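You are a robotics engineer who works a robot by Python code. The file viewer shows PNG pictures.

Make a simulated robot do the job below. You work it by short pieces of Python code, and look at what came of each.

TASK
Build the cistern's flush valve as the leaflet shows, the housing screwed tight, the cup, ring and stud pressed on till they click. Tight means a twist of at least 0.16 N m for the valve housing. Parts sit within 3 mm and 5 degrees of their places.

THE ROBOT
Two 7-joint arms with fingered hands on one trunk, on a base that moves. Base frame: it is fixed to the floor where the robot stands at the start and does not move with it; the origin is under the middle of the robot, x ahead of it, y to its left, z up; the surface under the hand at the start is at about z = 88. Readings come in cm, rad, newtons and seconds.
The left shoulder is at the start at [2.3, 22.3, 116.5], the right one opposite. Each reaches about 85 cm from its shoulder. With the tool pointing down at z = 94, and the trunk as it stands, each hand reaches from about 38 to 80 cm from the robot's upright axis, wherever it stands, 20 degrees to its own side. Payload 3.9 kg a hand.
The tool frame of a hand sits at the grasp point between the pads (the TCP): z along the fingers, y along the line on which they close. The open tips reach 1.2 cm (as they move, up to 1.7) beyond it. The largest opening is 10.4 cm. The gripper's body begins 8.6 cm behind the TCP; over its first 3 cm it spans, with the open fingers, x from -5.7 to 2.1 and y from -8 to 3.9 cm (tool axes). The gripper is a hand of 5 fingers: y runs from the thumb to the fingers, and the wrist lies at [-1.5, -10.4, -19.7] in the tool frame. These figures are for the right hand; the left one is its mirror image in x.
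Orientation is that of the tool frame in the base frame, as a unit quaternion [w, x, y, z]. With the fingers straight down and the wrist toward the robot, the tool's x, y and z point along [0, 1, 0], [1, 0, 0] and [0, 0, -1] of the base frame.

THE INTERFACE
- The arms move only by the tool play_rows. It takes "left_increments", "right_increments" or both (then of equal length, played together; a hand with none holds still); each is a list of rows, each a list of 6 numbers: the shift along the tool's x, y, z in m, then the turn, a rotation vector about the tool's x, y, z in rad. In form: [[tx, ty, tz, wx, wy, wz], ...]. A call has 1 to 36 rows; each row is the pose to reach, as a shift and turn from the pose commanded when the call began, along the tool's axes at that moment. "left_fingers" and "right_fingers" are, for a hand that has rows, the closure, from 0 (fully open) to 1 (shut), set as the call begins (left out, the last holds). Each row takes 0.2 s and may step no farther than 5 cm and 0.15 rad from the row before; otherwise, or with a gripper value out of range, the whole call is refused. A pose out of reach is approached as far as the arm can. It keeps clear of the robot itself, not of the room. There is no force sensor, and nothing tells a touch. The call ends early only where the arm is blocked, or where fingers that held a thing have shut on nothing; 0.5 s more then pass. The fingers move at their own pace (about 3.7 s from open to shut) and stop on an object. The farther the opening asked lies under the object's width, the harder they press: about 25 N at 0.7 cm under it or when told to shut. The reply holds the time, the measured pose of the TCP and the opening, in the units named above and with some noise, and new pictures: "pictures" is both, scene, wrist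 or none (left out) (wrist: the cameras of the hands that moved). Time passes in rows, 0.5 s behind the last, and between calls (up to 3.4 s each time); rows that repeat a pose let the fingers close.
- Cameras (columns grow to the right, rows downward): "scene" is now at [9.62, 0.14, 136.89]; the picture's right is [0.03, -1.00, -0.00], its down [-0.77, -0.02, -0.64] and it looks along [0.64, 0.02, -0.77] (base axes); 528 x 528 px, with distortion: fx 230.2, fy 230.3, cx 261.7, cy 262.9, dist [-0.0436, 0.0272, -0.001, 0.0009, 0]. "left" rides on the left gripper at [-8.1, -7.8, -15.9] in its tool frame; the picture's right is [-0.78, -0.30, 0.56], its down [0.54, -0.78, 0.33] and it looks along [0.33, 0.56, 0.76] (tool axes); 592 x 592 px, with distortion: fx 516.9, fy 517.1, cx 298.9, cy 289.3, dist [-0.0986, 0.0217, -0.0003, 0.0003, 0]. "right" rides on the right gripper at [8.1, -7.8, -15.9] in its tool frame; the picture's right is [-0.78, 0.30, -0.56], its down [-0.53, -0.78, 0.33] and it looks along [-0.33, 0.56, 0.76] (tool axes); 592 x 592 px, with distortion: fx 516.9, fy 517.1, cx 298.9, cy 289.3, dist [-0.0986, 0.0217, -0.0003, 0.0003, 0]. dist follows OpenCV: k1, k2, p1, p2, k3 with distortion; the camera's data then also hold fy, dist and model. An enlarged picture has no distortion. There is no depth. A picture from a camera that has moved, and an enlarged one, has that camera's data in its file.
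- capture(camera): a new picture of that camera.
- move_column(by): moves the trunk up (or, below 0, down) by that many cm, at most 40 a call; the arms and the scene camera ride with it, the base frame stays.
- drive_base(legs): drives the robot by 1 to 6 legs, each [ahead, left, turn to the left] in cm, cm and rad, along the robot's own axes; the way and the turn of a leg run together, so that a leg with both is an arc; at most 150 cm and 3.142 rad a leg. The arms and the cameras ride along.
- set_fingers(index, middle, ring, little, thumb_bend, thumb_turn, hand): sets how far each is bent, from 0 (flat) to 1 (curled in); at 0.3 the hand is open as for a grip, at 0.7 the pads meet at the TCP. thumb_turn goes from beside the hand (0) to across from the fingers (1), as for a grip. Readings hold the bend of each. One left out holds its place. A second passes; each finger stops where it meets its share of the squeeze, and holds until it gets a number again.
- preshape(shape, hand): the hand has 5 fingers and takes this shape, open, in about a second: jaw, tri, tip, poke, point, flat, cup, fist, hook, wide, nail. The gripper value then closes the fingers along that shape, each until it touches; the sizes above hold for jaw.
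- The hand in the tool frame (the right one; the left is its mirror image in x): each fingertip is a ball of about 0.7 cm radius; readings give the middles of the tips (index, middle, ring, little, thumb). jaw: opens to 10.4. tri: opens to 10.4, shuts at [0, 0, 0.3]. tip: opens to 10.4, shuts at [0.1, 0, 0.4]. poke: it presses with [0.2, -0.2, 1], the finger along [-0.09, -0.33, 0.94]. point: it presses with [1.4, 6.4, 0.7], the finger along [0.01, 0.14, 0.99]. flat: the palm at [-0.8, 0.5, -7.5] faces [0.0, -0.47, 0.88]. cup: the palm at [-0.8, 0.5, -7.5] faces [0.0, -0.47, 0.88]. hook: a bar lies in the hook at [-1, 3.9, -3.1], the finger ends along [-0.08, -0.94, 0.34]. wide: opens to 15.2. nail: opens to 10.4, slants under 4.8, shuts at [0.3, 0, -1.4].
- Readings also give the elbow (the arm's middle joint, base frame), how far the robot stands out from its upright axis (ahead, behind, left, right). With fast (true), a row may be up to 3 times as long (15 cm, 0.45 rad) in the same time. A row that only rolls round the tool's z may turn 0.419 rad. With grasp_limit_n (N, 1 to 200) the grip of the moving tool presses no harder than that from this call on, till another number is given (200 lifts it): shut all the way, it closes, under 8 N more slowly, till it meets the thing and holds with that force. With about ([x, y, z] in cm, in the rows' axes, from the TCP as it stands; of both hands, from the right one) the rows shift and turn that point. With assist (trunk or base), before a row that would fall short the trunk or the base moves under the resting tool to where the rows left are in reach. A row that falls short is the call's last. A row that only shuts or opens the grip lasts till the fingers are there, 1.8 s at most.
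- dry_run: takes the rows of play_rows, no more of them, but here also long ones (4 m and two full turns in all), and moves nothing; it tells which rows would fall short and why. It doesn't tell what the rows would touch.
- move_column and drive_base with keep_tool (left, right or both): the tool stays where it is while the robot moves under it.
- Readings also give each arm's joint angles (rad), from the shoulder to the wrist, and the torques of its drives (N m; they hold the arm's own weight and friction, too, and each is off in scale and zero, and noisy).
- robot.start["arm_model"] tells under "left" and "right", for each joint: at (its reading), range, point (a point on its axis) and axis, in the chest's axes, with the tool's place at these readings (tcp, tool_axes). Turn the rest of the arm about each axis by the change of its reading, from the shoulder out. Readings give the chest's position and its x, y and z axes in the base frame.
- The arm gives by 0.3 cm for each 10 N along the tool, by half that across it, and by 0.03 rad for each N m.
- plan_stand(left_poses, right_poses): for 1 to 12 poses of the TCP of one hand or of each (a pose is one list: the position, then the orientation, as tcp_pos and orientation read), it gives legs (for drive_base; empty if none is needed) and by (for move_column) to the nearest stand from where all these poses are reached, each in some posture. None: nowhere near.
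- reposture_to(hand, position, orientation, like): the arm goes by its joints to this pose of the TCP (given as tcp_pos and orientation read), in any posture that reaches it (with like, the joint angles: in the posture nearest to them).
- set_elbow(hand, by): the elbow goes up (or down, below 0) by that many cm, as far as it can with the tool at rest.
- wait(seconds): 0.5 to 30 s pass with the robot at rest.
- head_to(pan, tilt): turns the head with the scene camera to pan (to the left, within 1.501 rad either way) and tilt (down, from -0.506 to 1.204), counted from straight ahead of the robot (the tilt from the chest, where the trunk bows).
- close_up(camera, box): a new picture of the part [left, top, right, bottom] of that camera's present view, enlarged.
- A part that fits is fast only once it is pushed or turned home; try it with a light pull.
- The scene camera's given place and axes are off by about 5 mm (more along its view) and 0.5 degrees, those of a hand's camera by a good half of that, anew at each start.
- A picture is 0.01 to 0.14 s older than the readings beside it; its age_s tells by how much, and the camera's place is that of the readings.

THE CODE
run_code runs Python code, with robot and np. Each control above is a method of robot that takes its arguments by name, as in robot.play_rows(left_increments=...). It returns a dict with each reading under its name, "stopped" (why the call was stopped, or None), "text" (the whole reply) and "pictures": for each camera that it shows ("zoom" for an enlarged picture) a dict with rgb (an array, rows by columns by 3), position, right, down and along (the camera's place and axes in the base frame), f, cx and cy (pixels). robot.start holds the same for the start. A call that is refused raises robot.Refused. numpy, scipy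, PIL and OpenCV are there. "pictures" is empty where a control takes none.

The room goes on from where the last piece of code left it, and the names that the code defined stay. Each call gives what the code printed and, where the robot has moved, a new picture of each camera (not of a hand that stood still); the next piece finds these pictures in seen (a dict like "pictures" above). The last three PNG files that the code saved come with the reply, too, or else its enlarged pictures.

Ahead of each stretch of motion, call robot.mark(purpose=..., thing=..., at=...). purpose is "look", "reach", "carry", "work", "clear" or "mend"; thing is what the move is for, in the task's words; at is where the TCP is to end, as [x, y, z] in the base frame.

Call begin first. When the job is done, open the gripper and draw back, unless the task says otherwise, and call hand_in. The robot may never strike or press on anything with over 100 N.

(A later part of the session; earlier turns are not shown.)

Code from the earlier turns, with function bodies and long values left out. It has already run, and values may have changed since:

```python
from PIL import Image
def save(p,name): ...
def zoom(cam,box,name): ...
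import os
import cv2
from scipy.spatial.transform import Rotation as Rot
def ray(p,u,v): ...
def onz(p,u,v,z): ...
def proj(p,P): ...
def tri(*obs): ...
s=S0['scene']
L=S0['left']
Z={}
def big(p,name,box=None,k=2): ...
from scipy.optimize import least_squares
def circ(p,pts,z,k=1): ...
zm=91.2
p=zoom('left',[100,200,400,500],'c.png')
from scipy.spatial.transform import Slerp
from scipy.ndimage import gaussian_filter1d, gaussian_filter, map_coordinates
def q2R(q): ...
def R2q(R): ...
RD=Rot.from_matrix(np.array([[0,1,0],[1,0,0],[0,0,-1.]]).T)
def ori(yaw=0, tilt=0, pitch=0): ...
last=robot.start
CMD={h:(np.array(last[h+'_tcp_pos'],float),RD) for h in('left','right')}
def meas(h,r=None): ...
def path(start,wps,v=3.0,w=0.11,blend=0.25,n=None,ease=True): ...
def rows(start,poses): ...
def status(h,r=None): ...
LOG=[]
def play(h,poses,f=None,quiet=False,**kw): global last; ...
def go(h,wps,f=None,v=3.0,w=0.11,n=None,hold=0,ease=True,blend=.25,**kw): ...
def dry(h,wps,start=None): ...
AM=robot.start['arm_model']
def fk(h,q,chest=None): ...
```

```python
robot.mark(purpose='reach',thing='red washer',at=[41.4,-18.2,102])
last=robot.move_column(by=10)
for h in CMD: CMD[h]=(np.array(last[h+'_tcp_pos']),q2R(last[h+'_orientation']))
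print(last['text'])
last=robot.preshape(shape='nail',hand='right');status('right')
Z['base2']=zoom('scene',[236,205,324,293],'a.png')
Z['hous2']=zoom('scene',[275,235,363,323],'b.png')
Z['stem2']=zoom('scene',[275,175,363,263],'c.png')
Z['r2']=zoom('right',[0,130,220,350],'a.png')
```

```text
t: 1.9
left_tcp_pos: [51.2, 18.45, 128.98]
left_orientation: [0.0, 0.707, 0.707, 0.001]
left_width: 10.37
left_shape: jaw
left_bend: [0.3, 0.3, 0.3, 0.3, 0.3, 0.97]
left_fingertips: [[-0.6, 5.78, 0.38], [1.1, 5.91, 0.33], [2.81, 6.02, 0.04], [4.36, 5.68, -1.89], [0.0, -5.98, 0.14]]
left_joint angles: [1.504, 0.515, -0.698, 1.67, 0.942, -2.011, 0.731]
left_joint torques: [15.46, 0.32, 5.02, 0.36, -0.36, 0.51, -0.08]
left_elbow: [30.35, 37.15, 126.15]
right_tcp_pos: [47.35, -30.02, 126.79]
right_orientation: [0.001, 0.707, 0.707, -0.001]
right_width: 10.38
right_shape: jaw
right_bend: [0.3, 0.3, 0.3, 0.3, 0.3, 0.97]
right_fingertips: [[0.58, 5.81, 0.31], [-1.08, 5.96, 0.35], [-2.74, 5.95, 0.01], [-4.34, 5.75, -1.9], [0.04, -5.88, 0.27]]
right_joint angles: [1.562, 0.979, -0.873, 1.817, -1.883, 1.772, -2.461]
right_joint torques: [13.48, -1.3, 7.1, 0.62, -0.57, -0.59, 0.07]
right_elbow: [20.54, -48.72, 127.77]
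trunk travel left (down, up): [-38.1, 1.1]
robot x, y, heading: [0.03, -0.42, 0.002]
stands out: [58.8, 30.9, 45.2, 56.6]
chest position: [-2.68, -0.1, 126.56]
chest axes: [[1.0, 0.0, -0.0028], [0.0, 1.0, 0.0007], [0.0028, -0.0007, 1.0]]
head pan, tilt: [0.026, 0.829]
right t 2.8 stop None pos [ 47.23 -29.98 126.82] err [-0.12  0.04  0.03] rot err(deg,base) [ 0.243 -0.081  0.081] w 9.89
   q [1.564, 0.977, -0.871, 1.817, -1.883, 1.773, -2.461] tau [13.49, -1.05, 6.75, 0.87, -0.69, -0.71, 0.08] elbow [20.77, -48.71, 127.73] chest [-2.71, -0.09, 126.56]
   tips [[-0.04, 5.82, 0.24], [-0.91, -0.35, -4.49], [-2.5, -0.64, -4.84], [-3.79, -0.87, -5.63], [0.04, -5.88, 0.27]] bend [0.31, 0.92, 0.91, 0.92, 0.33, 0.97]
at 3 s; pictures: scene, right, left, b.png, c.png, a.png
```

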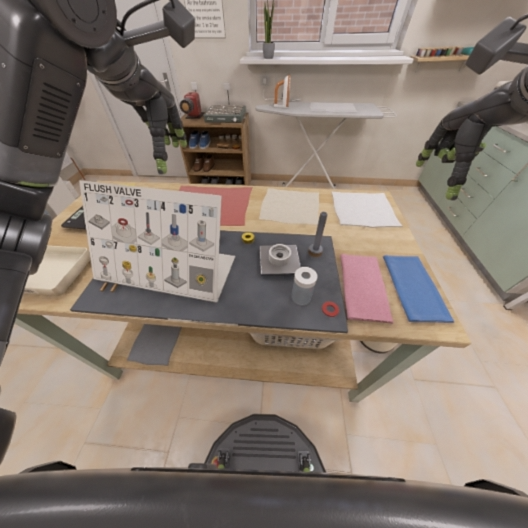

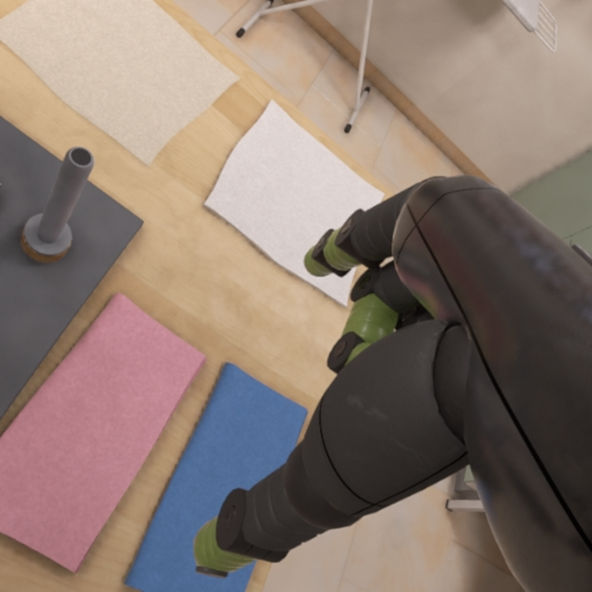

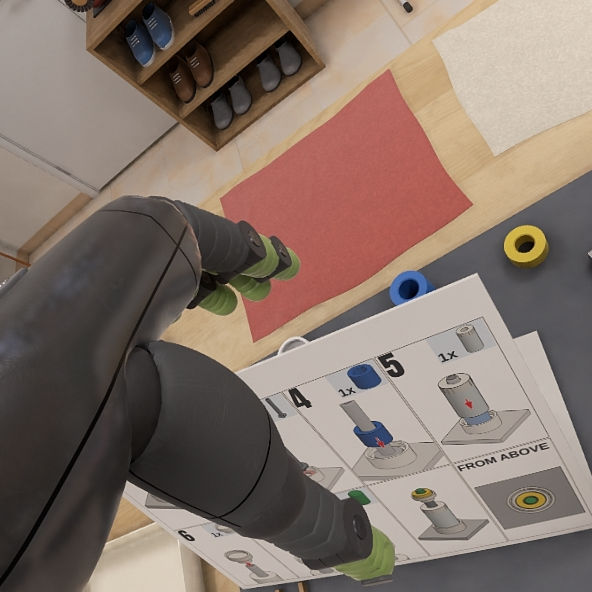

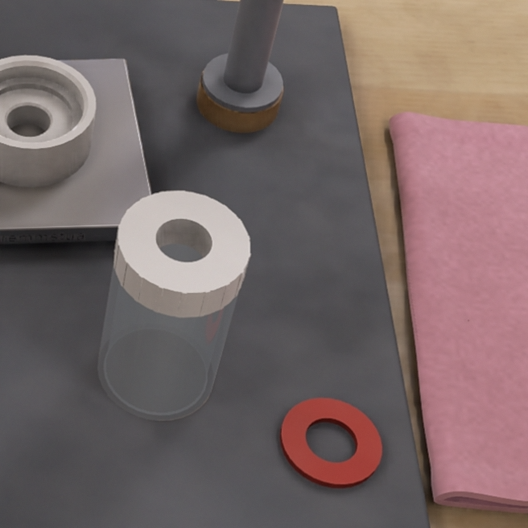

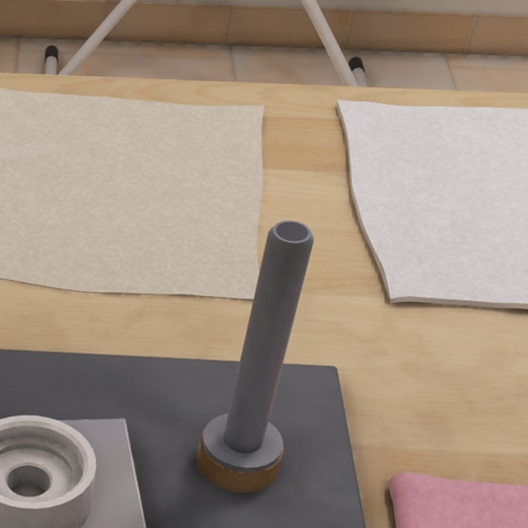

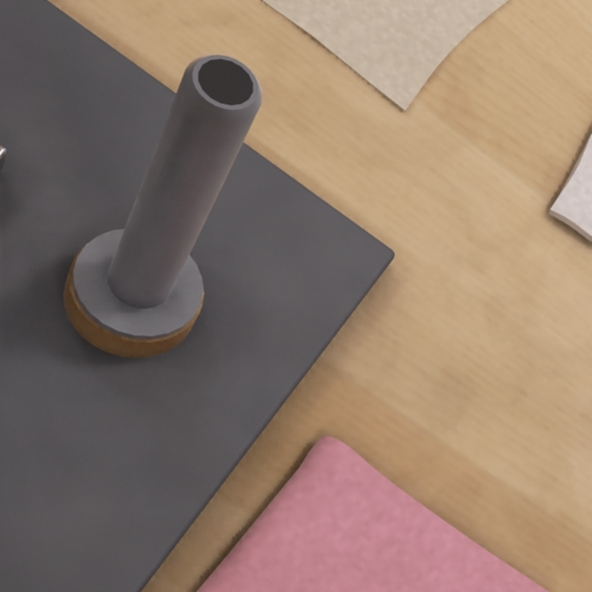

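```python
L1=seen['left'];S1=seen['scene']
Z['lblue']=zoom('left',[360,240,460,340],'a.png');Z['lcup']=zoom('left',[245,295,345,395],'b.png');Z['lyel2']=zoom('left',[480,195,580,295],'c.png')
print('blue',onz(L1,410,289,95.5),'cup',onz(L1,296,352,94),'yel',onz(L1,525,245,92.9))
print('leaflet corner',tri((L,413,195),(L1,476,273),(S1,221,197),(s,212,146)),tri((S1,81,181),(s,42,130)))
CMD['right']=(CMD['right'][0],RD)
go('right',[((41.4,-18.6,106),ori(0)),((41.4,-18.1,98),ori(0))],f=0.45)
Z['w1']=zoom('right',[0,292,300,592],'c.png')
```

```text
blue [71.009 19.567 95.5  ] cup [72.971 35.977 94.   ] yel [69.463  7.147 92.9  ]
leaflet corner (array([ 57.82 ,  11.709, 116.199]), [0.12987892374241042, 0.05833895017969372, 0.07930659067423565, 0.05918798360222213]) (array([ 64.354,  51.343, 116.653]), [0.10745508527826392, 0.10745508527825247])
right t 6.7 stop None pos [ 41.29 -17.93  98.49] err [-0.11  0.17  0.49] rot err(deg,base) [ 0.081 -0.081  0.081] w 5.71
   q [0.993, 0.923, -1.22, 2.244, -2.525, 1.464, -1.902] tau [11.92, 1.71, 7.02, 3.63, -0.78, -0.22, 0.06] elbow [19.07, -47.27, 115.61] chest [-2.73, -0.05, 126.56]
   tips [[-0.01, 3.57, -0.71], [-0.88, -0.38, -4.63], [-2.52, -0.71, -5.41], [-3.59, -0.81, -6.23], [-0.06, -3.64, -0.79]] bend [0.53, 0.93, 0.95, 0.96, 0.38, 1.0]
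at 7 s; pictures: scene, right, a.png, b.png, c.png
```

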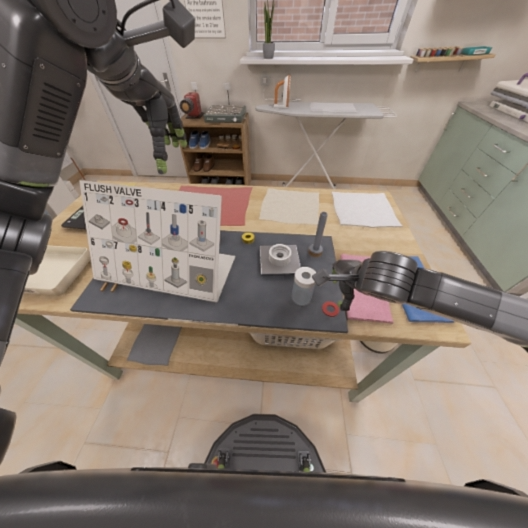

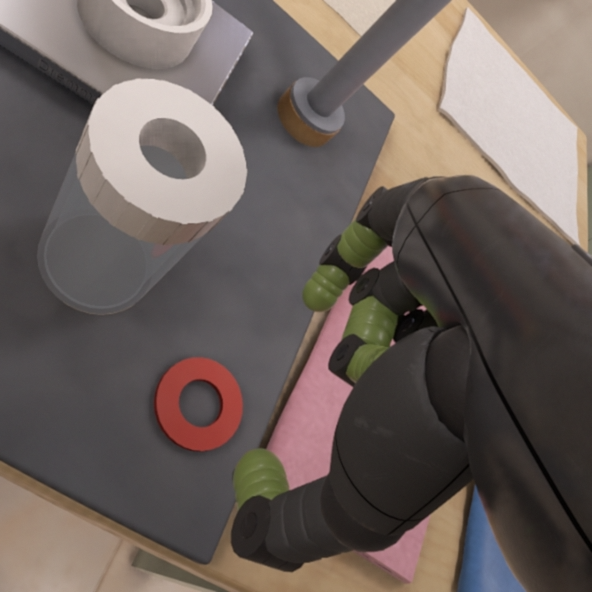

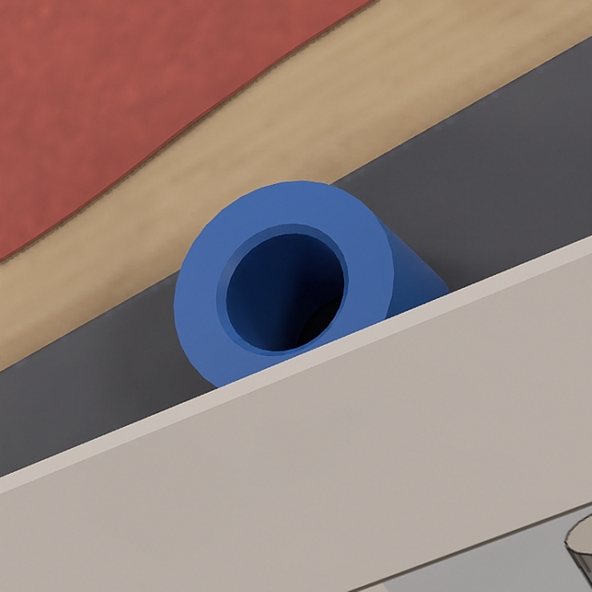

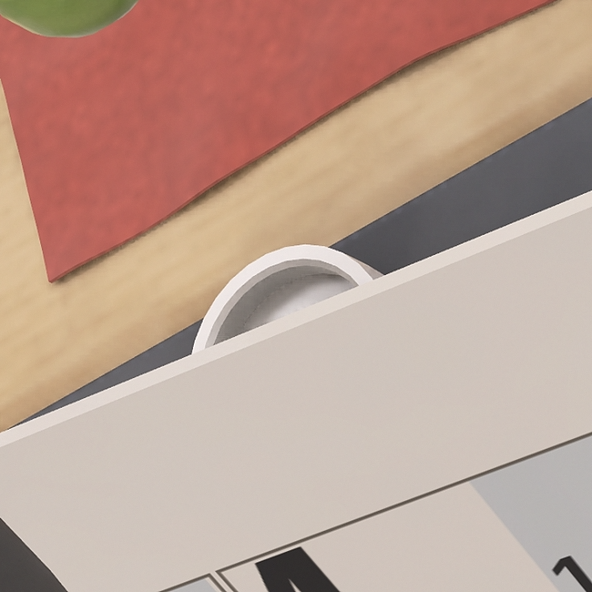

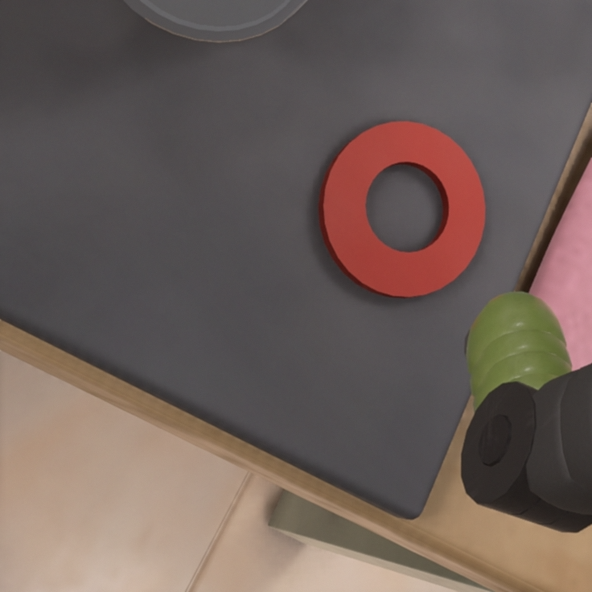

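```python
R1=seen['right']
Z['h1']=zoom('right',[20,60,290,330],'a.png');Z['b1']=zoom('right',[60,0,240,180],'b.png');Z['s1']=zoom('right',[260,60,360,160],'c.png');Z['w1b']=zoom('right',[145,350,255,460],'c.png')
CAL={c:np.zeros(6) for c in('scene','left','right')}
def cal(p,cam,x=None):
    x=CAL[cam] if x is None else x
    A=np.array([p['right'],p['down'],p['along']],float).T
    U,_,Vt=np.linalg.svd(A);A=U@Vt
    B=A@Rot.from_rotvec(np.radians(x[3:])).as_matrix()
    q=dict(p);q['position']=np.array(p['position'])+A@x[:3];q['right'],q['down'],q['along']=B.T;return q
def cpts(c,d,ang,n=None):
    a=np.radians(ang);P=np.c_[np.cos(a),np.sin(a),0*a]*d/2
    if n is not None:
        n=np.array(n,float)/np.linalg.norm(n);ax=np.cross([0,0,1],n);P=Rot.from_rotvec(ax/(np.linalg.norm(ax)+1e-12)*np.arccos(n[2])).apply(P)
    return P+np.array(c,float)
def edges(p,c,d,sr=8,arc=(0,360),n=90,thr=3.0,nrm=None,sign=0):
    im=gaussian_filter(p['rgb'].astype(float),(0.8,0.8,0));ang=np.linspace(*arc,n,endpoint=False)
    u=proj(p,cpts(c,d,ang,nrm));t=proj(p,cpts(c,d,ang+.5,nrm))-u;N=np.c_[t[:,1],-t[:,0]];N/=np.linalg.norm(N,axis=1)[:,None]
    if ((u-u.mean(0))*N).sum()<0:N=-N
    ss=np.arange(-sr,sr+.01,.25);out=[];H,W=im.shape[:2]
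    for a,b in zip(u,N):
        q=a+ss[:,None]*b
        if q.min()<1 or q[:,0].max()>W-2 or q[:,1].max()>H-2:continue
        v=np.stack([map_coordinates(im[...,k],[q[:,1],q[:,0]],order=1) for k in range(3)],1)
        gv=gaussian_filter1d(v,2,axis=0,order=1)*4;g=np.linalg.norm(gv,axis=1)
        if sign: g=g*(np.sign(gv.sum(1))==sign)
        i=g.argmax()
        if g[i]>thr and 0<i<len(ss)-1:out.append(q[i])
    return np.array(out)
def onzs(p,U,z):
    U=np.array(U,float);fx=p['f'];fy=p.get('fy',fx)
    if p.get('dist') is not None:
        xy=cv2.undistortPoints(U[:,None,:],np.array([[fx,0,p['cx']],[0,fy,p['cy']],[0,0,1.]]),np.array(p['dist'],float))[:,0]
    else: xy=np.c_[(U[:,0]-p['cx'])/fx,(U[:,1]-p['cy'])/fy]
    D=xy[:,:1]*p['right']+xy[:,1:]*p['down']+p['along'];return p['position']+D*((z-p['position'][2])/D[:,2:])
def rfit(p,U,z,tol=0.03,d=None):
    P=onzs(p,U,z)[:,:2];best=None;rs=np.random.RandomState(0)
    def f3(Q):
        s_=np.linalg.lstsq(np.c_[2*Q,np.ones(len(Q))],(Q**2).sum(1),rcond=None)[0];return s_[:2],np.sqrt(max(s_[2]+s_[:2]@s_[:2],1e-9))
    for _ in range(300):
        c,r=f3(P[rs.choice(len(P),3,replace=False)])
        if d and abs(2*r-d)>0.06*d:continue
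        m=np.abs(np.linalg.norm(P-c,axis=1)-r)<tol
        if best is None or m.sum()>best.sum():best=m
    c,r=f3(P[best]);return np.r_[c,z],2*r,np.array(U)[best]
def autoc(p,c,d,sr=10,**k):
    c=np.array(c,float);d0=d
    for s_ in (sr,max(3,sr/2),3):
        U=edges(p,c,d,s_,**k);c,d,U=rfit(p,U,c[2],d=d0)
    return c,d,U
def over(p,name,circles=(),pts=(),box=None,k=1,P3=()):
    im=cv2.resize(np.ascontiguousarray(p['rgb']).astype('uint8'),None,fx=k,fy=k,interpolation=cv2.INTER_CUBIC)
    T=lambda u:(np.array(u)+.5)*k-.5
    for cc in circles:
        for u in T(proj(p,cpts(cc[0],cc[1],np.arange(0,360,5),cc[2] if len(cc)>2 else None))):
            if np.abs(u).max()<1e4:cv2.circle(im,(int(round(u[0])),int(round(u[1]))),1,(0,255,0),-1)
    for U in pts:
        for u in T(U):cv2.circle(im,(int(round(u[0])),int(round(u[1]))),1,(0,255,255),-1)
    for X in P3:
        u=T(proj(p,X)[0]);cv2.drawMarker(im,(int(round(u[0])),int(round(u[1]))),(255,0,255),cv2.MARKER_CROSS,10,1)
    if box is not None: im=im[box[1]*k:box[3]*k,box[0]*k:box[2]*k]
    if name:Image.fromarray(im).save(name)
    return im
def sheet(ims,name,cols=3,sz=500):
    ims=[cv2.resize(np.ascontiguousarray(i),(sz,sz),interpolation=cv2.INTER_AREA) for i in ims]
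    while len(ims)%cols:ims.append(ims[0]*0)
    Image.fromarray(np.vstack([np.hstack(ims[i:i+cols]) for i in range(0,len(ims),cols)])).save(name)
C={'wash':([41.41,-17.96,91.5],4.58),'htop':([45.26,-10.16,101.2],5.7),'hhole':([45.28,-10.17,101.2],2.42),'boss':([59.75,-4.25,95.3],7.06),'stop':([63.9,-16.5,107.2],1.55),'yel':([69.55,6.75,92.9],4.24),'flange':([63.85,-16.5,93.05],4.5),'hbot':([45.25,-10.19,91.2],5.59)}
OBS=[];ims=[]
def addobs(key,cam,name,sr=14,c0=None,**k):
    p=cal(Z[key],cam);c,d,U=autoc(p,C[name][0] if c0 is None else c0,C[name][1],sr,**k);OBS.append((key,cam,name,U));print(key,name,c,round(d,3),len(U));ims.append(over(p,None,pts=[U]))
for a in [('hous','scene','wash'),('hous2','scene','wash'),('w1b','right','wash',30),('hous','scene','hhole'),('hous2','scene','hhole'),('h1','right','hhole',30),('base','scene','boss'),('base2','scene','boss'),('stem','scene','stop',4),('stem2','scene','stop',4),('base','scene','yel'),('lyel','left','yel',30),('lyel2','left','yel',30)]:
    try:addobs(*a)
    except Exception as e:print(a,e)
addobs('rstem','right','stop',6,c0=onz(Z['rstem'],389,100,107.2),sign=1);addobs('r2','right','stop',6,c0=onz(Z['r2'],224,81,107.2),sign=1)
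sheet(ims,'a.png',5,380);os.remove('b.png');os.remove('c.png')
```

```text
hous wash [ 41.439 -17.972  91.5  ] 4.599 90
hous2 wash [ 41.593 -18.122  91.5  ] 4.622 90
w1b wash [ 41.472 -17.143  91.5  ] 4.389 90
hous hhole [ 45.289 -10.162 101.2  ] 2.424 90
hous2 hhole [ 45.508 -10.285 101.2  ] 2.433 90
h1 hhole [ 44.87   -9.689 101.2  ] 2.26 90
base boss [59.728 -4.248 95.3  ] 7.08 89
base2 boss [59.909 -4.33  95.3  ] 7.104 87
stem stop [ 64.007 -16.546 107.2  ] 1.571 90
stem2 stop [ 64.366 -16.721 107.2  ] 1.612 74
base yel [69.54   6.782 92.9  ] 4.293 81
lyel yel [69.524  7.24  92.9  ] 4.193 90
lyel2 yel [69.661  7.109 92.9  ] 4.22 90
rstem stop [ 63.807 -16.336 107.2  ] 1.522 90
r2 stop [ 64.167 -16.315 107.2  ] 1.536 90
at 7 s; pictures: a.png
```

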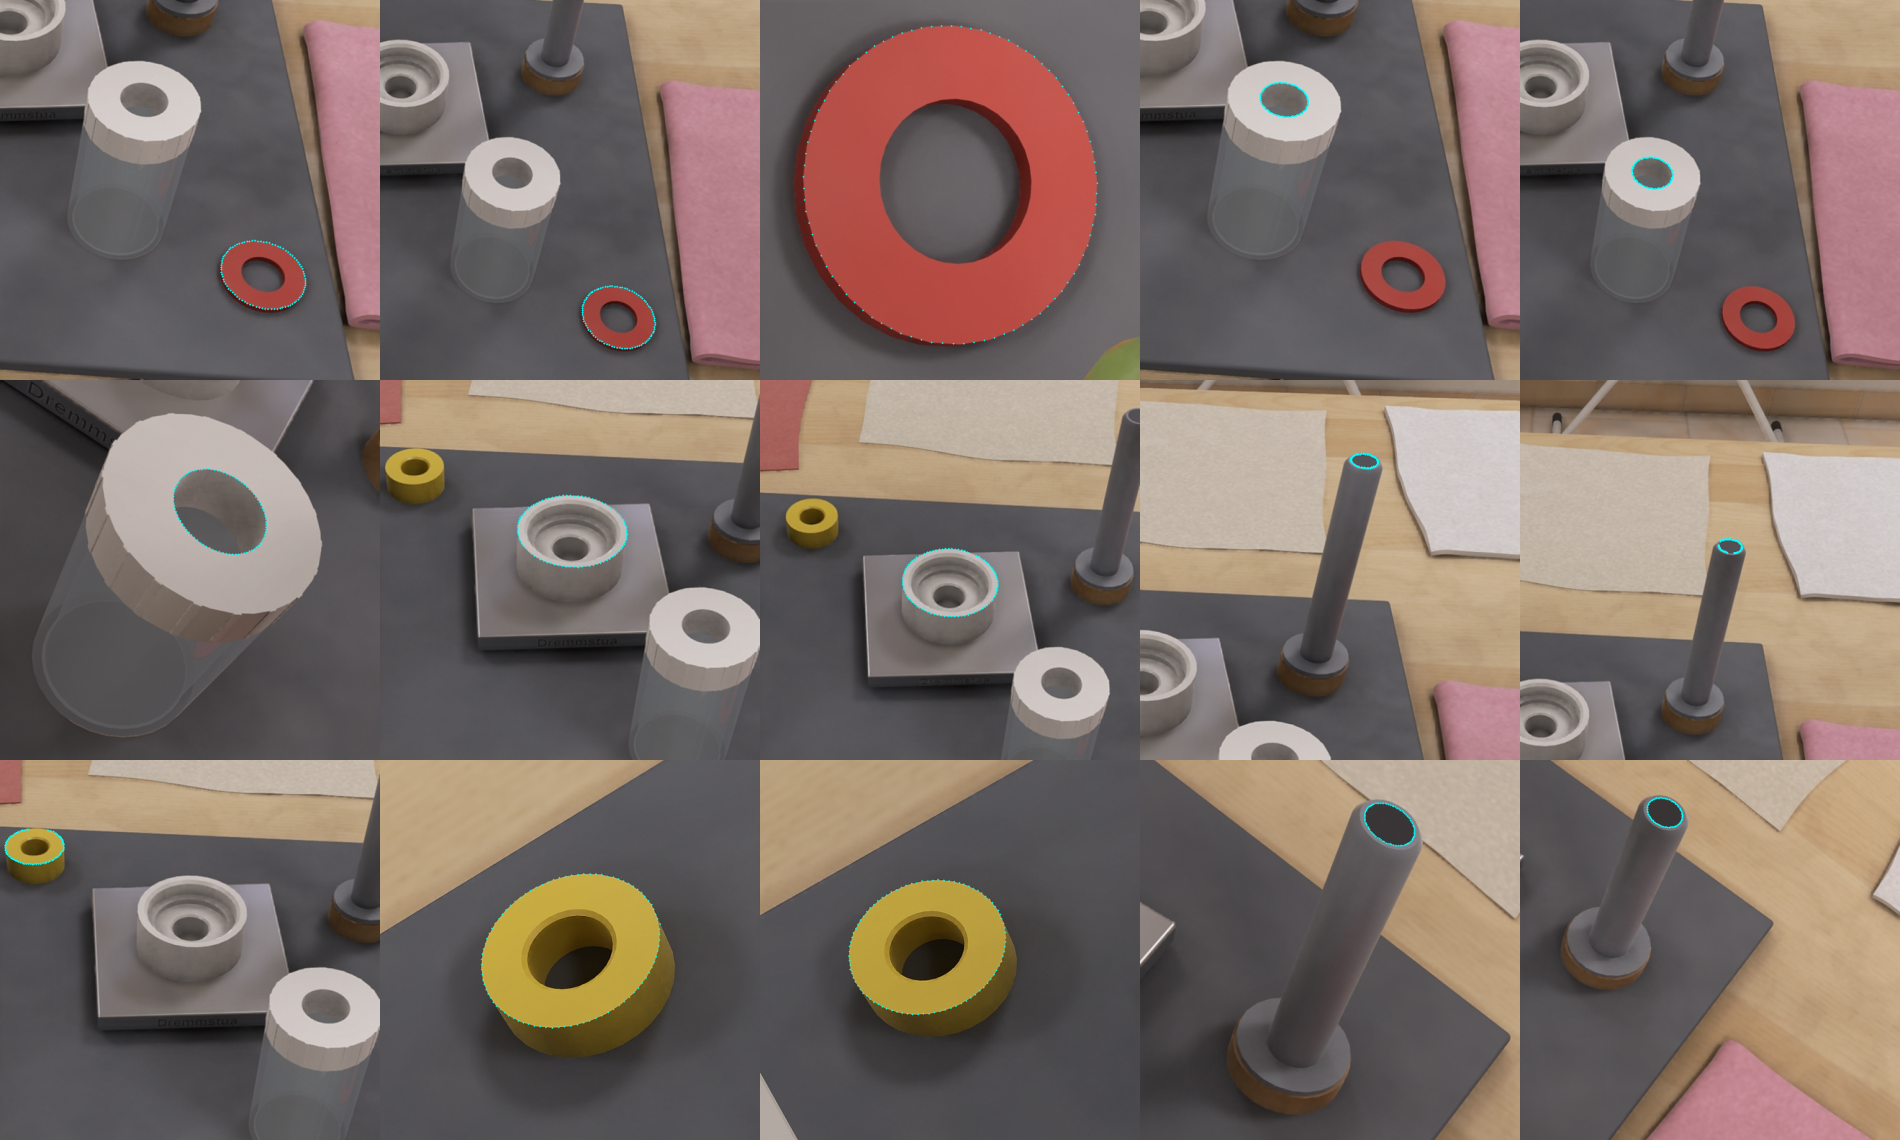

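```python
ims=[]
for a in [('b1','right','boss',25),('s1','right','flange',25),('rstem','right','flange',8),('r2','right','flange',8)]:
    try:addobs(*a)
    except Exception as e:print(a,e)
PTS=[]  # (key,cam,uv,X,sigma_cm)
def ba(obs=None,verbose=True,upd=True):
    obs=obs or OBS
    names=sorted({o[2] for o in obs});keys=sorted({o[0] for o in obs}|{o[0] for o in PTS});cams=['scene','left','right']
    x0=np.r_[np.concatenate([CAL[c] for c in cams]),np.concatenate([np.r_[C[n][0],C[n][1]] for n in names]),np.zeros(6*len(keys))]
    o1=18;o2=18+4*len(names)
    sp=np.array([.4,.4,.7,.4,.4,.4]+[.22,.22,.4,.22,.22,.22]*2);sk=np.tile([.04]*3+[.08]*3,len(keys))
    sub=[o[3][::max(1,len(o[3])//14)] for o in obs]
    def res(x):
        out=[x[:18]/sp,x[o2:]/sk]
        for (key,cam,name,U),Us in zip(obs,sub):
            i=cams.index(cam);j=names.index(name);k=keys.index(key)
            p=cal(Z[key],cam,x[6*i:6*i+6]+x[o2+6*k:o2+6*k+6]);c=x[o1+4*j:o1+4*j+4]
            P=onzs(p,Us,c[2]);dist=np.linalg.norm(c[:3]-p['position'])
            out.append((np.linalg.norm(P[:,:2]-c[:2],axis=1)-c[3]/2)/(dist/p['f']*0.7+0.008))
        for key,cam,uv,X,sg in PTS:
            i=cams.index(cam);k=keys.index(key);p=cal(Z[key],cam,x[6*i:6*i+6]+x[o2+6*k:o2+6*k+6])
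            out.append((proj(p,X)[0]-uv)*np.linalg.norm(X-p['position'])/p['f']/sg)
        return np.concatenate(out)
    r=least_squares(res,x0,loss='soft_l1',f_scale=2,max_nfev=15);x=r.x;sd=np.sqrt(np.diag(np.linalg.inv(r.jac.T@r.jac)))
    for i,c in enumerate(cams):
        if upd:CAL[c]=x[6*i:6*i+6]
        print(c,x[6*i:6*i+6],'+-',sd[6*i:6*i+6])
    for j,n in enumerate(names):
        v=x[o1+4*j:o1+4*j+4]
        if upd:C[n]=(v[:3].copy(),v[3])
        print(n,v,'+-',sd[o1+4*j:o1+4*j+4])
    print('cost',r.cost,len(r.fun),'worst pose',[(keys[k],round(float(np.abs(x[o2+6*k:o2+6*k+6]/sk[:6]).max()),1)) for k in range(len(keys)) if np.abs(x[o2+6*k:o2+6*k+6]/sk[:6]).max()>1.8])
ba()
def tipsW(h,r=None):
    r=r or last;p,R=meas(h,r);return p+R.apply(np.array(r[h+'_fingertips']))
rr=robot.capture(camera='right');print(rr['text'],rr.keys())
Z['tipr']=zoom('right',[180,250,450,520],'b.png');T=tipsW('right')
ims.append(over(cal(Z['tipr'],'right'),None,P3=T))
Z['tips']=zoom('scene',[300,240,388,328],'b.png');ims.append(over(cal(Z['tips'],'scene'),None,P3=T))
Z['tipsl']=zoom('scene',[120,100,208,188],'b.png');ims.append(over(cal(Z['tipsl'],'scene'),None,P3=tipsW('left')))
sheet(ims,'b.png',4,480)
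for k in ['w1b','h1','b1','s1','tipr']:print(Z[k]['position'],Z[k]['along'])
```

```text
b1 boss [58.769 -3.825 95.3  ] 6.758 36
s1 flange [ 62.792 -15.639  93.05 ] 4.247 74
rstem flange [ 63.879 -16.251  93.05 ] 4.414 72
r2 flange [ 64.148 -16.29   93.05 ] 4.463 70
scene [-0.029  0.033  0.044 -0.051 -0.07   0.05 ] +- [0.28  0.244 0.326 0.161 0.201 0.214]
left [ 0.101 -0.031 -0.067  0.033  0.103  0.004] +- [0.206 0.202 0.337 0.194 0.194 0.209]
right [ 0.461  0.116 -0.296 -0.07   0.095  0.021] +- [0.234 0.197 0.332 0.166 0.141 0.16 ]
boss [59.687 -4.142 95.239  7.066] +- [0.449 0.212 0.413 0.062]
flange [ 63.95  -16.479  92.932   4.437] +- [0.352 0.238 0.396 0.036]
hhole [ 45.29  -10.069 101.149   2.382] +- [0.32  0.216 0.351 0.024]
stop [ 63.992 -16.532 107.194   1.555] +- [0.319 0.228 0.311 0.012]
wash [ 41.443 -17.873  91.415   4.525] +- [0.318 0.254 0.436 0.046]
yel [69.531  6.883 92.826  4.22 ] +- [0.53  0.235 0.536 0.047]
cost 100.95369293378366 391 worst pose [('b1', 4.7), ('r2', 4.1), ('rstem', 1.9), ('s1', 5.9), ('w1b', 3.1)]
taken dict_keys(['stopped', 'text', 'taken', 'pictures'])
[ 33.52  -9.8  114.29] [ 0.556 -0.333 -0.761]
[ 33.52  -9.8  114.29] [ 0.556 -0.333 -0.761]
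[ 33.52  -9.8  114.29] [ 0.556 -0.333 -0.761]
[ 33.52  -9.8  114.29] [ 0.556 -0.333 -0.761]
[ 33.52  -9.8  114.29] [ 0.556 -0.333 -0.761]
at 7 s; pictures: b.png
```

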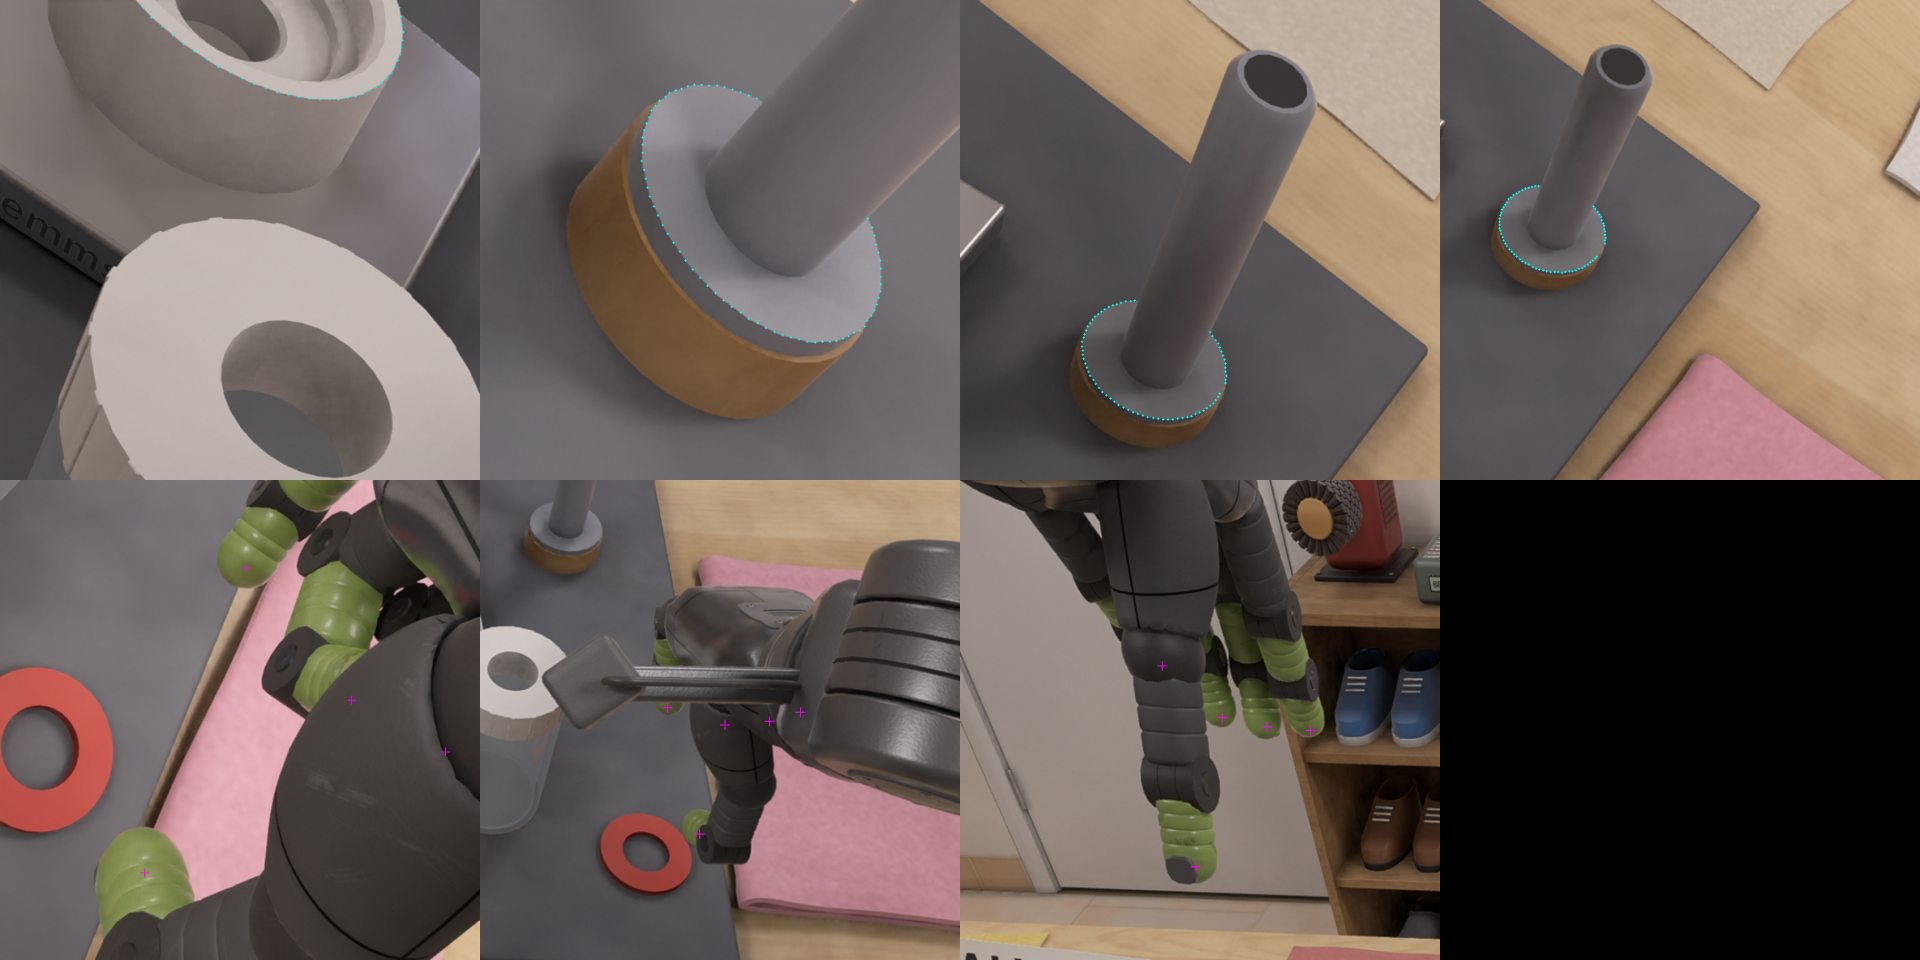

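```python
def ba(obs=None,verbose=True,upd=True):
    obs=obs or OBS
    gk=lambda key:tuple(np.round(Z[key]['position'],2))
    names=sorted({o[2] for o in obs});keys=sorted({gk(o[0]) for o in obs}|{gk(o[0]) for o in PTS});cams=['scene','left','right']
    x0=np.r_[np.concatenate([CAL[c] for c in cams]),np.concatenate([np.r_[C[n][0],C[n][1]] for n in names]),np.zeros(6*len(keys))]
    o1=18;o2=18+4*len(names)
    sp=np.array([.4,.4,.7,.4,.4,.4]+[.22,.22,.4,.22,.22,.22]*2);sk=np.tile([.04]*3+[.08]*3,len(keys))
    sub=[o[3][::max(1,len(o[3])//12)] for o in obs]
    def res(x):
        out=[x[:18]/sp,x[o2:]/sk]
        for (key,cam,name,U),Us in zip(obs,sub):
            i=cams.index(cam);j=names.index(name);k=keys.index(gk(key))
            p=cal(Z[key],cam,x[6*i:6*i+6]+x[o2+6*k:o2+6*k+6]);c=x[o1+4*j:o1+4*j+4]
            P=onzs(p,Us,c[2]);dist=np.linalg.norm(np.array(C[name][0])-Z[key]['position'])
            out.append((np.linalg.norm(P[:,:2]-c[:2],axis=1)-c[3]/2)/(dist/p['f']*0.7+0.015))
        for key,cam,uv,X,sg in PTS:
            i=cams.index(cam);k=keys.index(gk(key));p=cal(Z[key],cam,x[6*i:6*i+6]+x[o2+6*k:o2+6*k+6])
            out.append((proj(p,X)[0]-uv)*np.linalg.norm(X-p['position'])/p['f']/sg)
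        for a,b in COAX:
            if a in names and b in names:
                i=o1+4*names.index(a);j=o1+4*names.index(b);out.append((x[i:i+2]-x[j:j+2])/0.02)
        return np.concatenate(out)
    r=least_squares(res,x0,method='lm');x=r.x;sd=np.sqrt(np.diag(np.linalg.inv(r.jac.T@r.jac)))
    for i,c in enumerate(cams):
        if upd:CAL[c]=x[6*i:6*i+6]
        print(c,x[6*i:6*i+6],'+-',sd[6*i:6*i+6])
    for j,n in enumerate(names):
        v=x[o1+4*j:o1+4*j+4]
        if upd:C[n]=(v[:3].copy(),v[3])
        print(n,v,'+-',sd[o1+4*j:o1+4*j+4])
    print('cost',r.cost,len(r.fun),'worst pose',[(np.array(keys[k]),round(float(np.abs(x[o2+6*k:o2+6*k+6]/sk[:6]).max()),1)) for k in range(len(keys)) if np.abs(x[o2+6*k:o2+6*k+6]/sk[:6]).max()>1.8])
COAX=[('stop','flange')]
ba()
ims=[]
ims.append(over(Z['tipr'],None,P3=T));ims.append(over(cal(Z['tipr'],'right'),None,P3=T));ims.append(over(cal(Z['tips'],'scene'),None,P3=T));ims.append(over(cal(Z['tipsl'],'scene'),None,P3=tipsW('left')))
sheet(ims,'b.png',2,592)
```

```text
scene [-0.238  0.088  0.305 -0.275 -0.195  0.073] +- [0.239 0.201 0.296 0.129 0.179 0.152]
left [-0.112  0.078 -0.056 -0.038 -0.123  0.009] +- [0.199 0.195 0.326 0.193 0.192 0.212]
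right [0.152 0.085 0.309 0.008 0.254 0.101] +- [0.173 0.188 0.286 0.143 0.099 0.139]
boss [60.415 -3.88  94.104  7.169] +- [0.274 0.183 0.284 0.029]
flange [ 65.228 -16.516  91.342   4.589] +- [0.268 0.192 0.278 0.018]
hhole [ 46.161 -10.026  99.778   2.482] +- [0.258 0.175 0.278 0.018]
stop [ 65.232 -16.518 105.916   1.598] +- [0.266 0.19  0.259 0.012]
wash [ 42.219 -18.03   89.749   4.707] +- [0.254 0.19  0.308 0.027]
yel [70.288  7.334 91.712  4.327] +- [0.557 0.205 0.536 0.051]
cost 9.132383544484892 309 worst pose []
at 7 s; pictures: b.png
```

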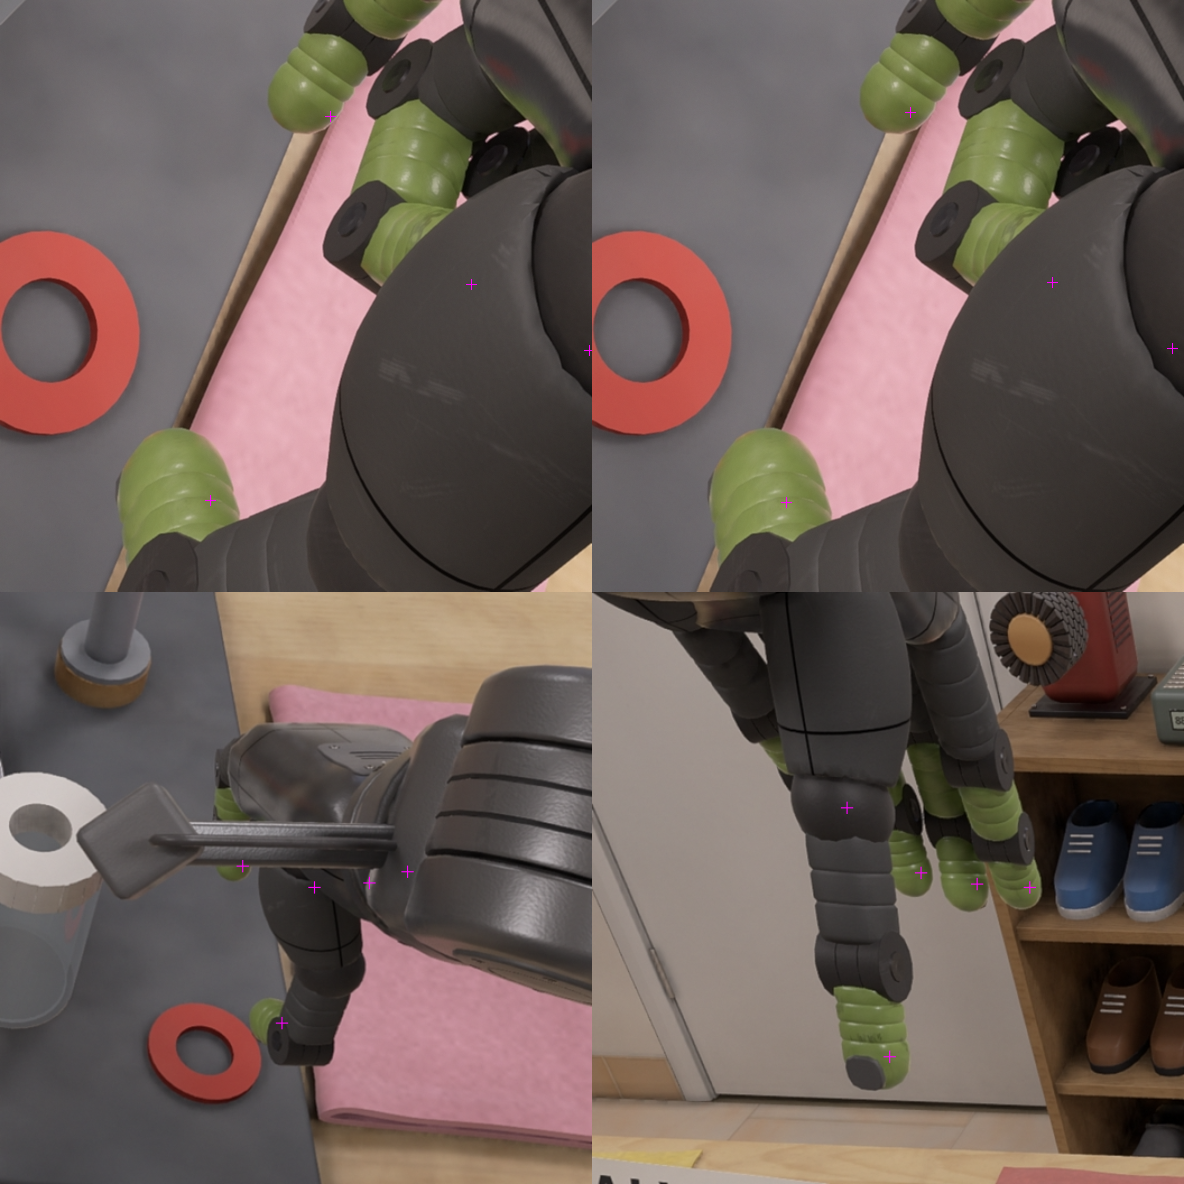

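```python
Tr=T+np.array([0.03,0.03,-0.1]);Tl=tipsW('left')
PTS+=[('tipr','right',np.array([304,97.]),Tr[0],.06),('tipr','right',np.array([178,490.]),Tr[4],.1),
('tips','scene',np.array([208,242.6]),Tr[0],.1),('tips','scene',np.array([240,381.]),Tr[4],.12),
('tipsl','scene',np.array([383.5,266]),Tl[0],.1),('tipsl','scene',np.array([333,264.]),Tl[1],.1),('tipsl','scene',np.array([284.5,253]),Tl[2],.1),('tipsl','scene',np.array([255,415.6]),Tl[4],.1)]
ba()
Z['tipl']=zoom('left',[180,210,320,350],'b.png');Z['tipl2']=zoom('left',[300,492,400,592],'b.png')
ims=[over(cal(Z['tipr'],'right'),None,P3=Tr),over(cal(Z['tips'],'scene'),None,P3=Tr),over(cal(Z['tipsl'],'scene'),None,P3=Tl),over(cal(Z['tipl'],'left'),None,P3=Tl),over(cal(Z['tipl2'],'left'),None,P3=Tl)]
c=C['wash'][0]
ims.append(over(cal(Z['w1b'],'right'),None,circles=[(c,C['wash'][1]),(c-[0,0,.3],C['wash'][1])]))
sheet(ims,'b.png',3,592)
```

```text
scene [ 0.023  0.099  0.157 -0.305 -0.199  0.184] +- [0.18  0.114 0.084 0.116 0.166 0.097]
left [-0.037  0.001 -0.145  0.029 -0.059 -0.003] +- [0.185 0.183 0.306 0.186 0.183 0.211]
right [ 0.319  0.267  0.332 -0.07   0.28   0.163] +- [0.067 0.069 0.129 0.12  0.097 0.117]
boss [60.397 -4.148 94.059  7.183] +- [0.156 0.067 0.168 0.027]
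flange [ 65.146 -16.81   91.326   4.59 ] +- [0.146 0.086 0.16  0.018]
hhole [ 46.058 -10.283  99.801   2.48 ] +- [0.125 0.065 0.158 0.018]
stop [ 65.147 -16.812 105.92    1.598] +- [0.143 0.084 0.125 0.012]
wash [ 42.133 -18.298  89.7     4.717] +- [0.108 0.096 0.209 0.025]
yel [70.391  7.098 91.606  4.343] +- [0.541 0.109 0.425 0.046]
cost 12.362917355814378 331 worst pose []
at 7 s; pictures: b.png
```

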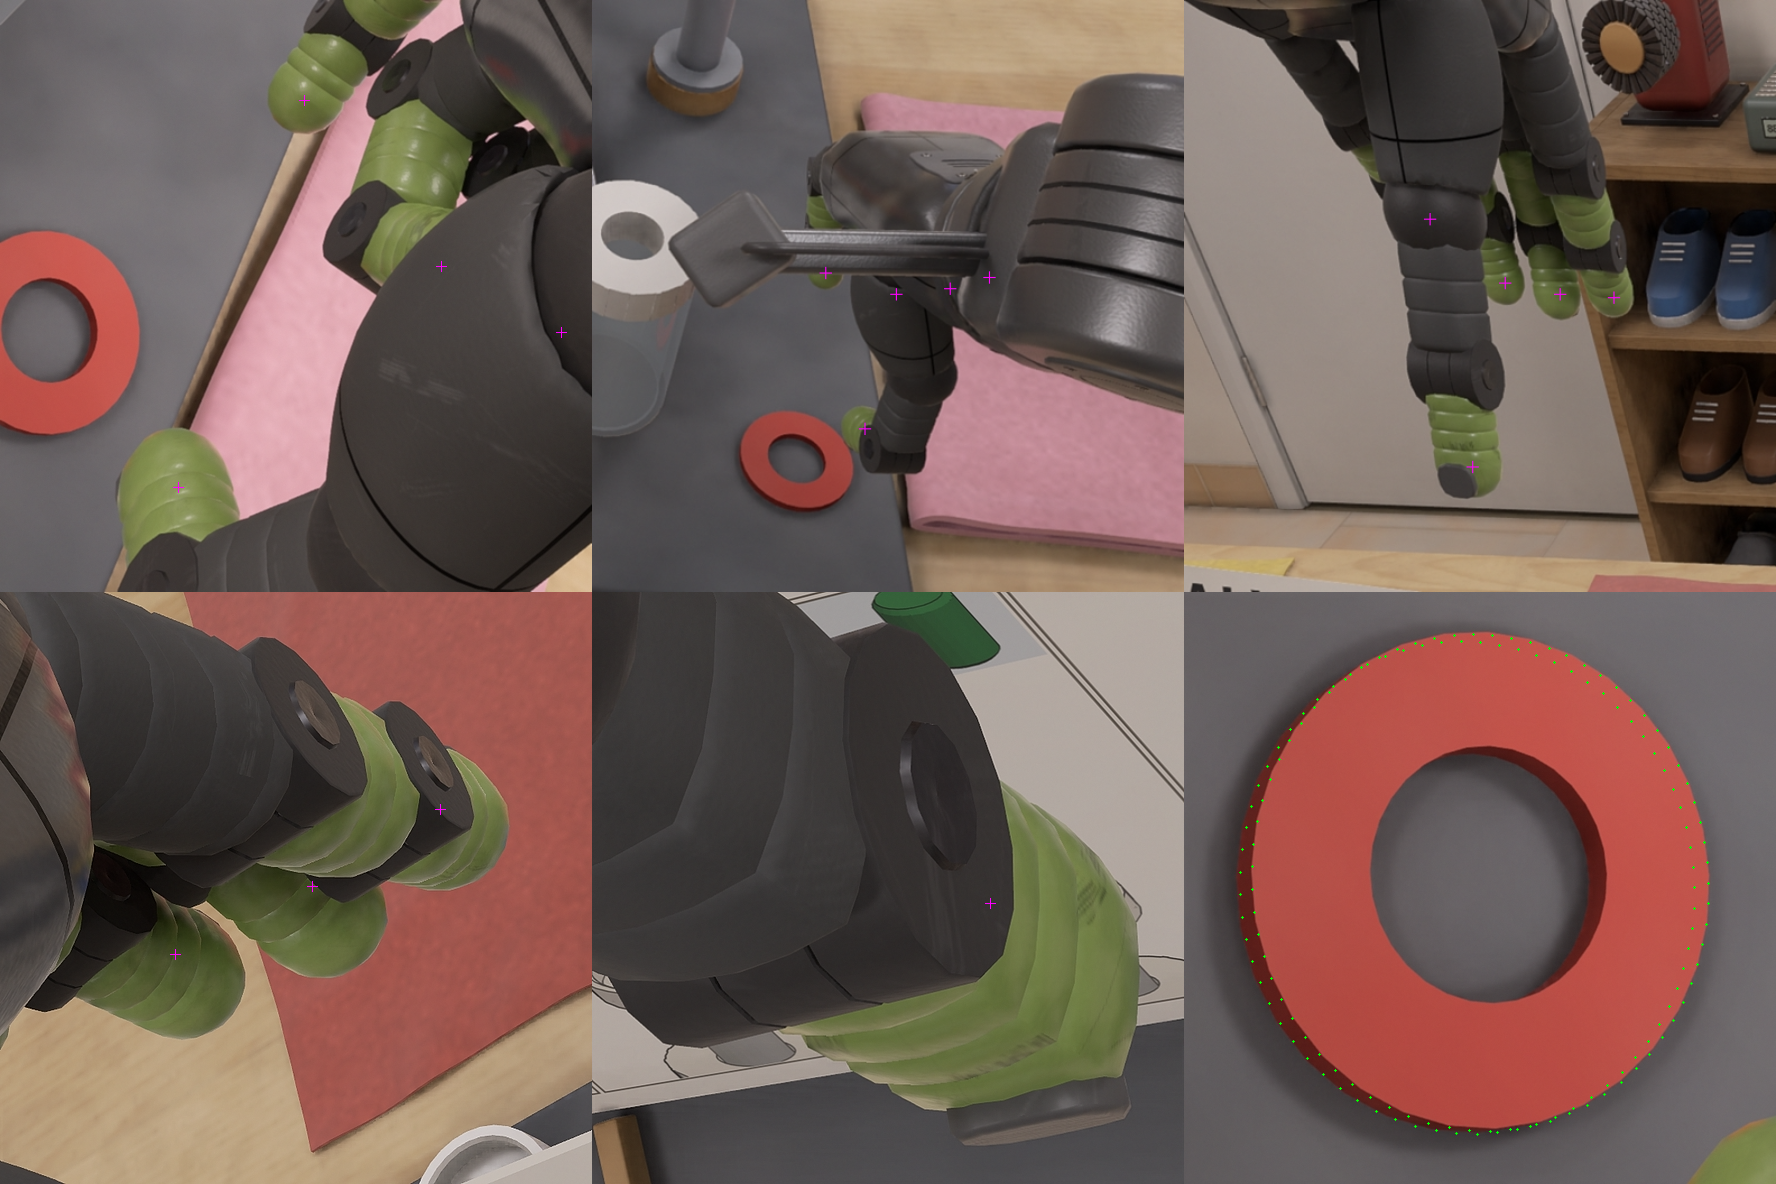

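```python
PTS+=[('tipl','left',np.array([326,324.]),Tl[1],.07),('tipl','left',np.array([190,391.]),Tl[2],.07),('tipl','left',np.array([448,238.]),Tl[0],.07)]
CMD['right']=(np.array([41.32,-17.9,98.39]),RD)
robot.mark(purpose='reach',thing='red washer',at=[42.15,-18.3,89.4])
go('right',[((42.16,-18.28,94),ori(0)),((42.16,-18.28,89.9),ori(0))],v=1.5,hold=1)
Z['w2']=zoom('right',[170,250,400,480],'b.png');T=tipsW('right')
p=cal(Z['w2'],'right');over(p,'b.png',circles=[C['wash']],P3=T[[0,4]],k=2)
Z['w2s']=zoom('scene',[288,262,376,350],'a.png');over(cal(Z['w2s'],'scene'),'a.png',circles=[C['wash']],P3=T[[0,4]],k=2)
print(autoc(p,*C['wash'],20)[:2],T[[0,4]])
```

```text
right t 8.6 stop None pos [ 42.18 -18.34  89.83] err [ 0.02 -0.06 -0.07] rot err(deg,base) [0.162 0.    0.162] w 5.71
   q [0.846, 0.897, -1.309, 2.096, -2.723, 1.276, -1.876] tau [11.05, 2.59, 6.93, 4.42, -0.91, -0.28, 0.14] elbow [18.13, -46.58, 112.74] chest [-2.73, -0.05, 126.56]
   tips [[-0.01, 3.57, -0.71], [-0.88, -0.38, -4.63], [-2.52, -0.71, -5.41], [-3.59, -0.81, -6.23], [-0.06, -3.64, -0.79]] bend [0.53, 0.93, 0.95, 0.96, 0.38, 1.0]
(array([ 42.068, -18.314,  89.7  ]), np.float64(4.7132911184125925)) [[ 45.75  -18.342  90.54 ]
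 [ 38.54  -18.413  90.62 ]]
at 9 s; pictures: scene, right, b.png, a.png
```

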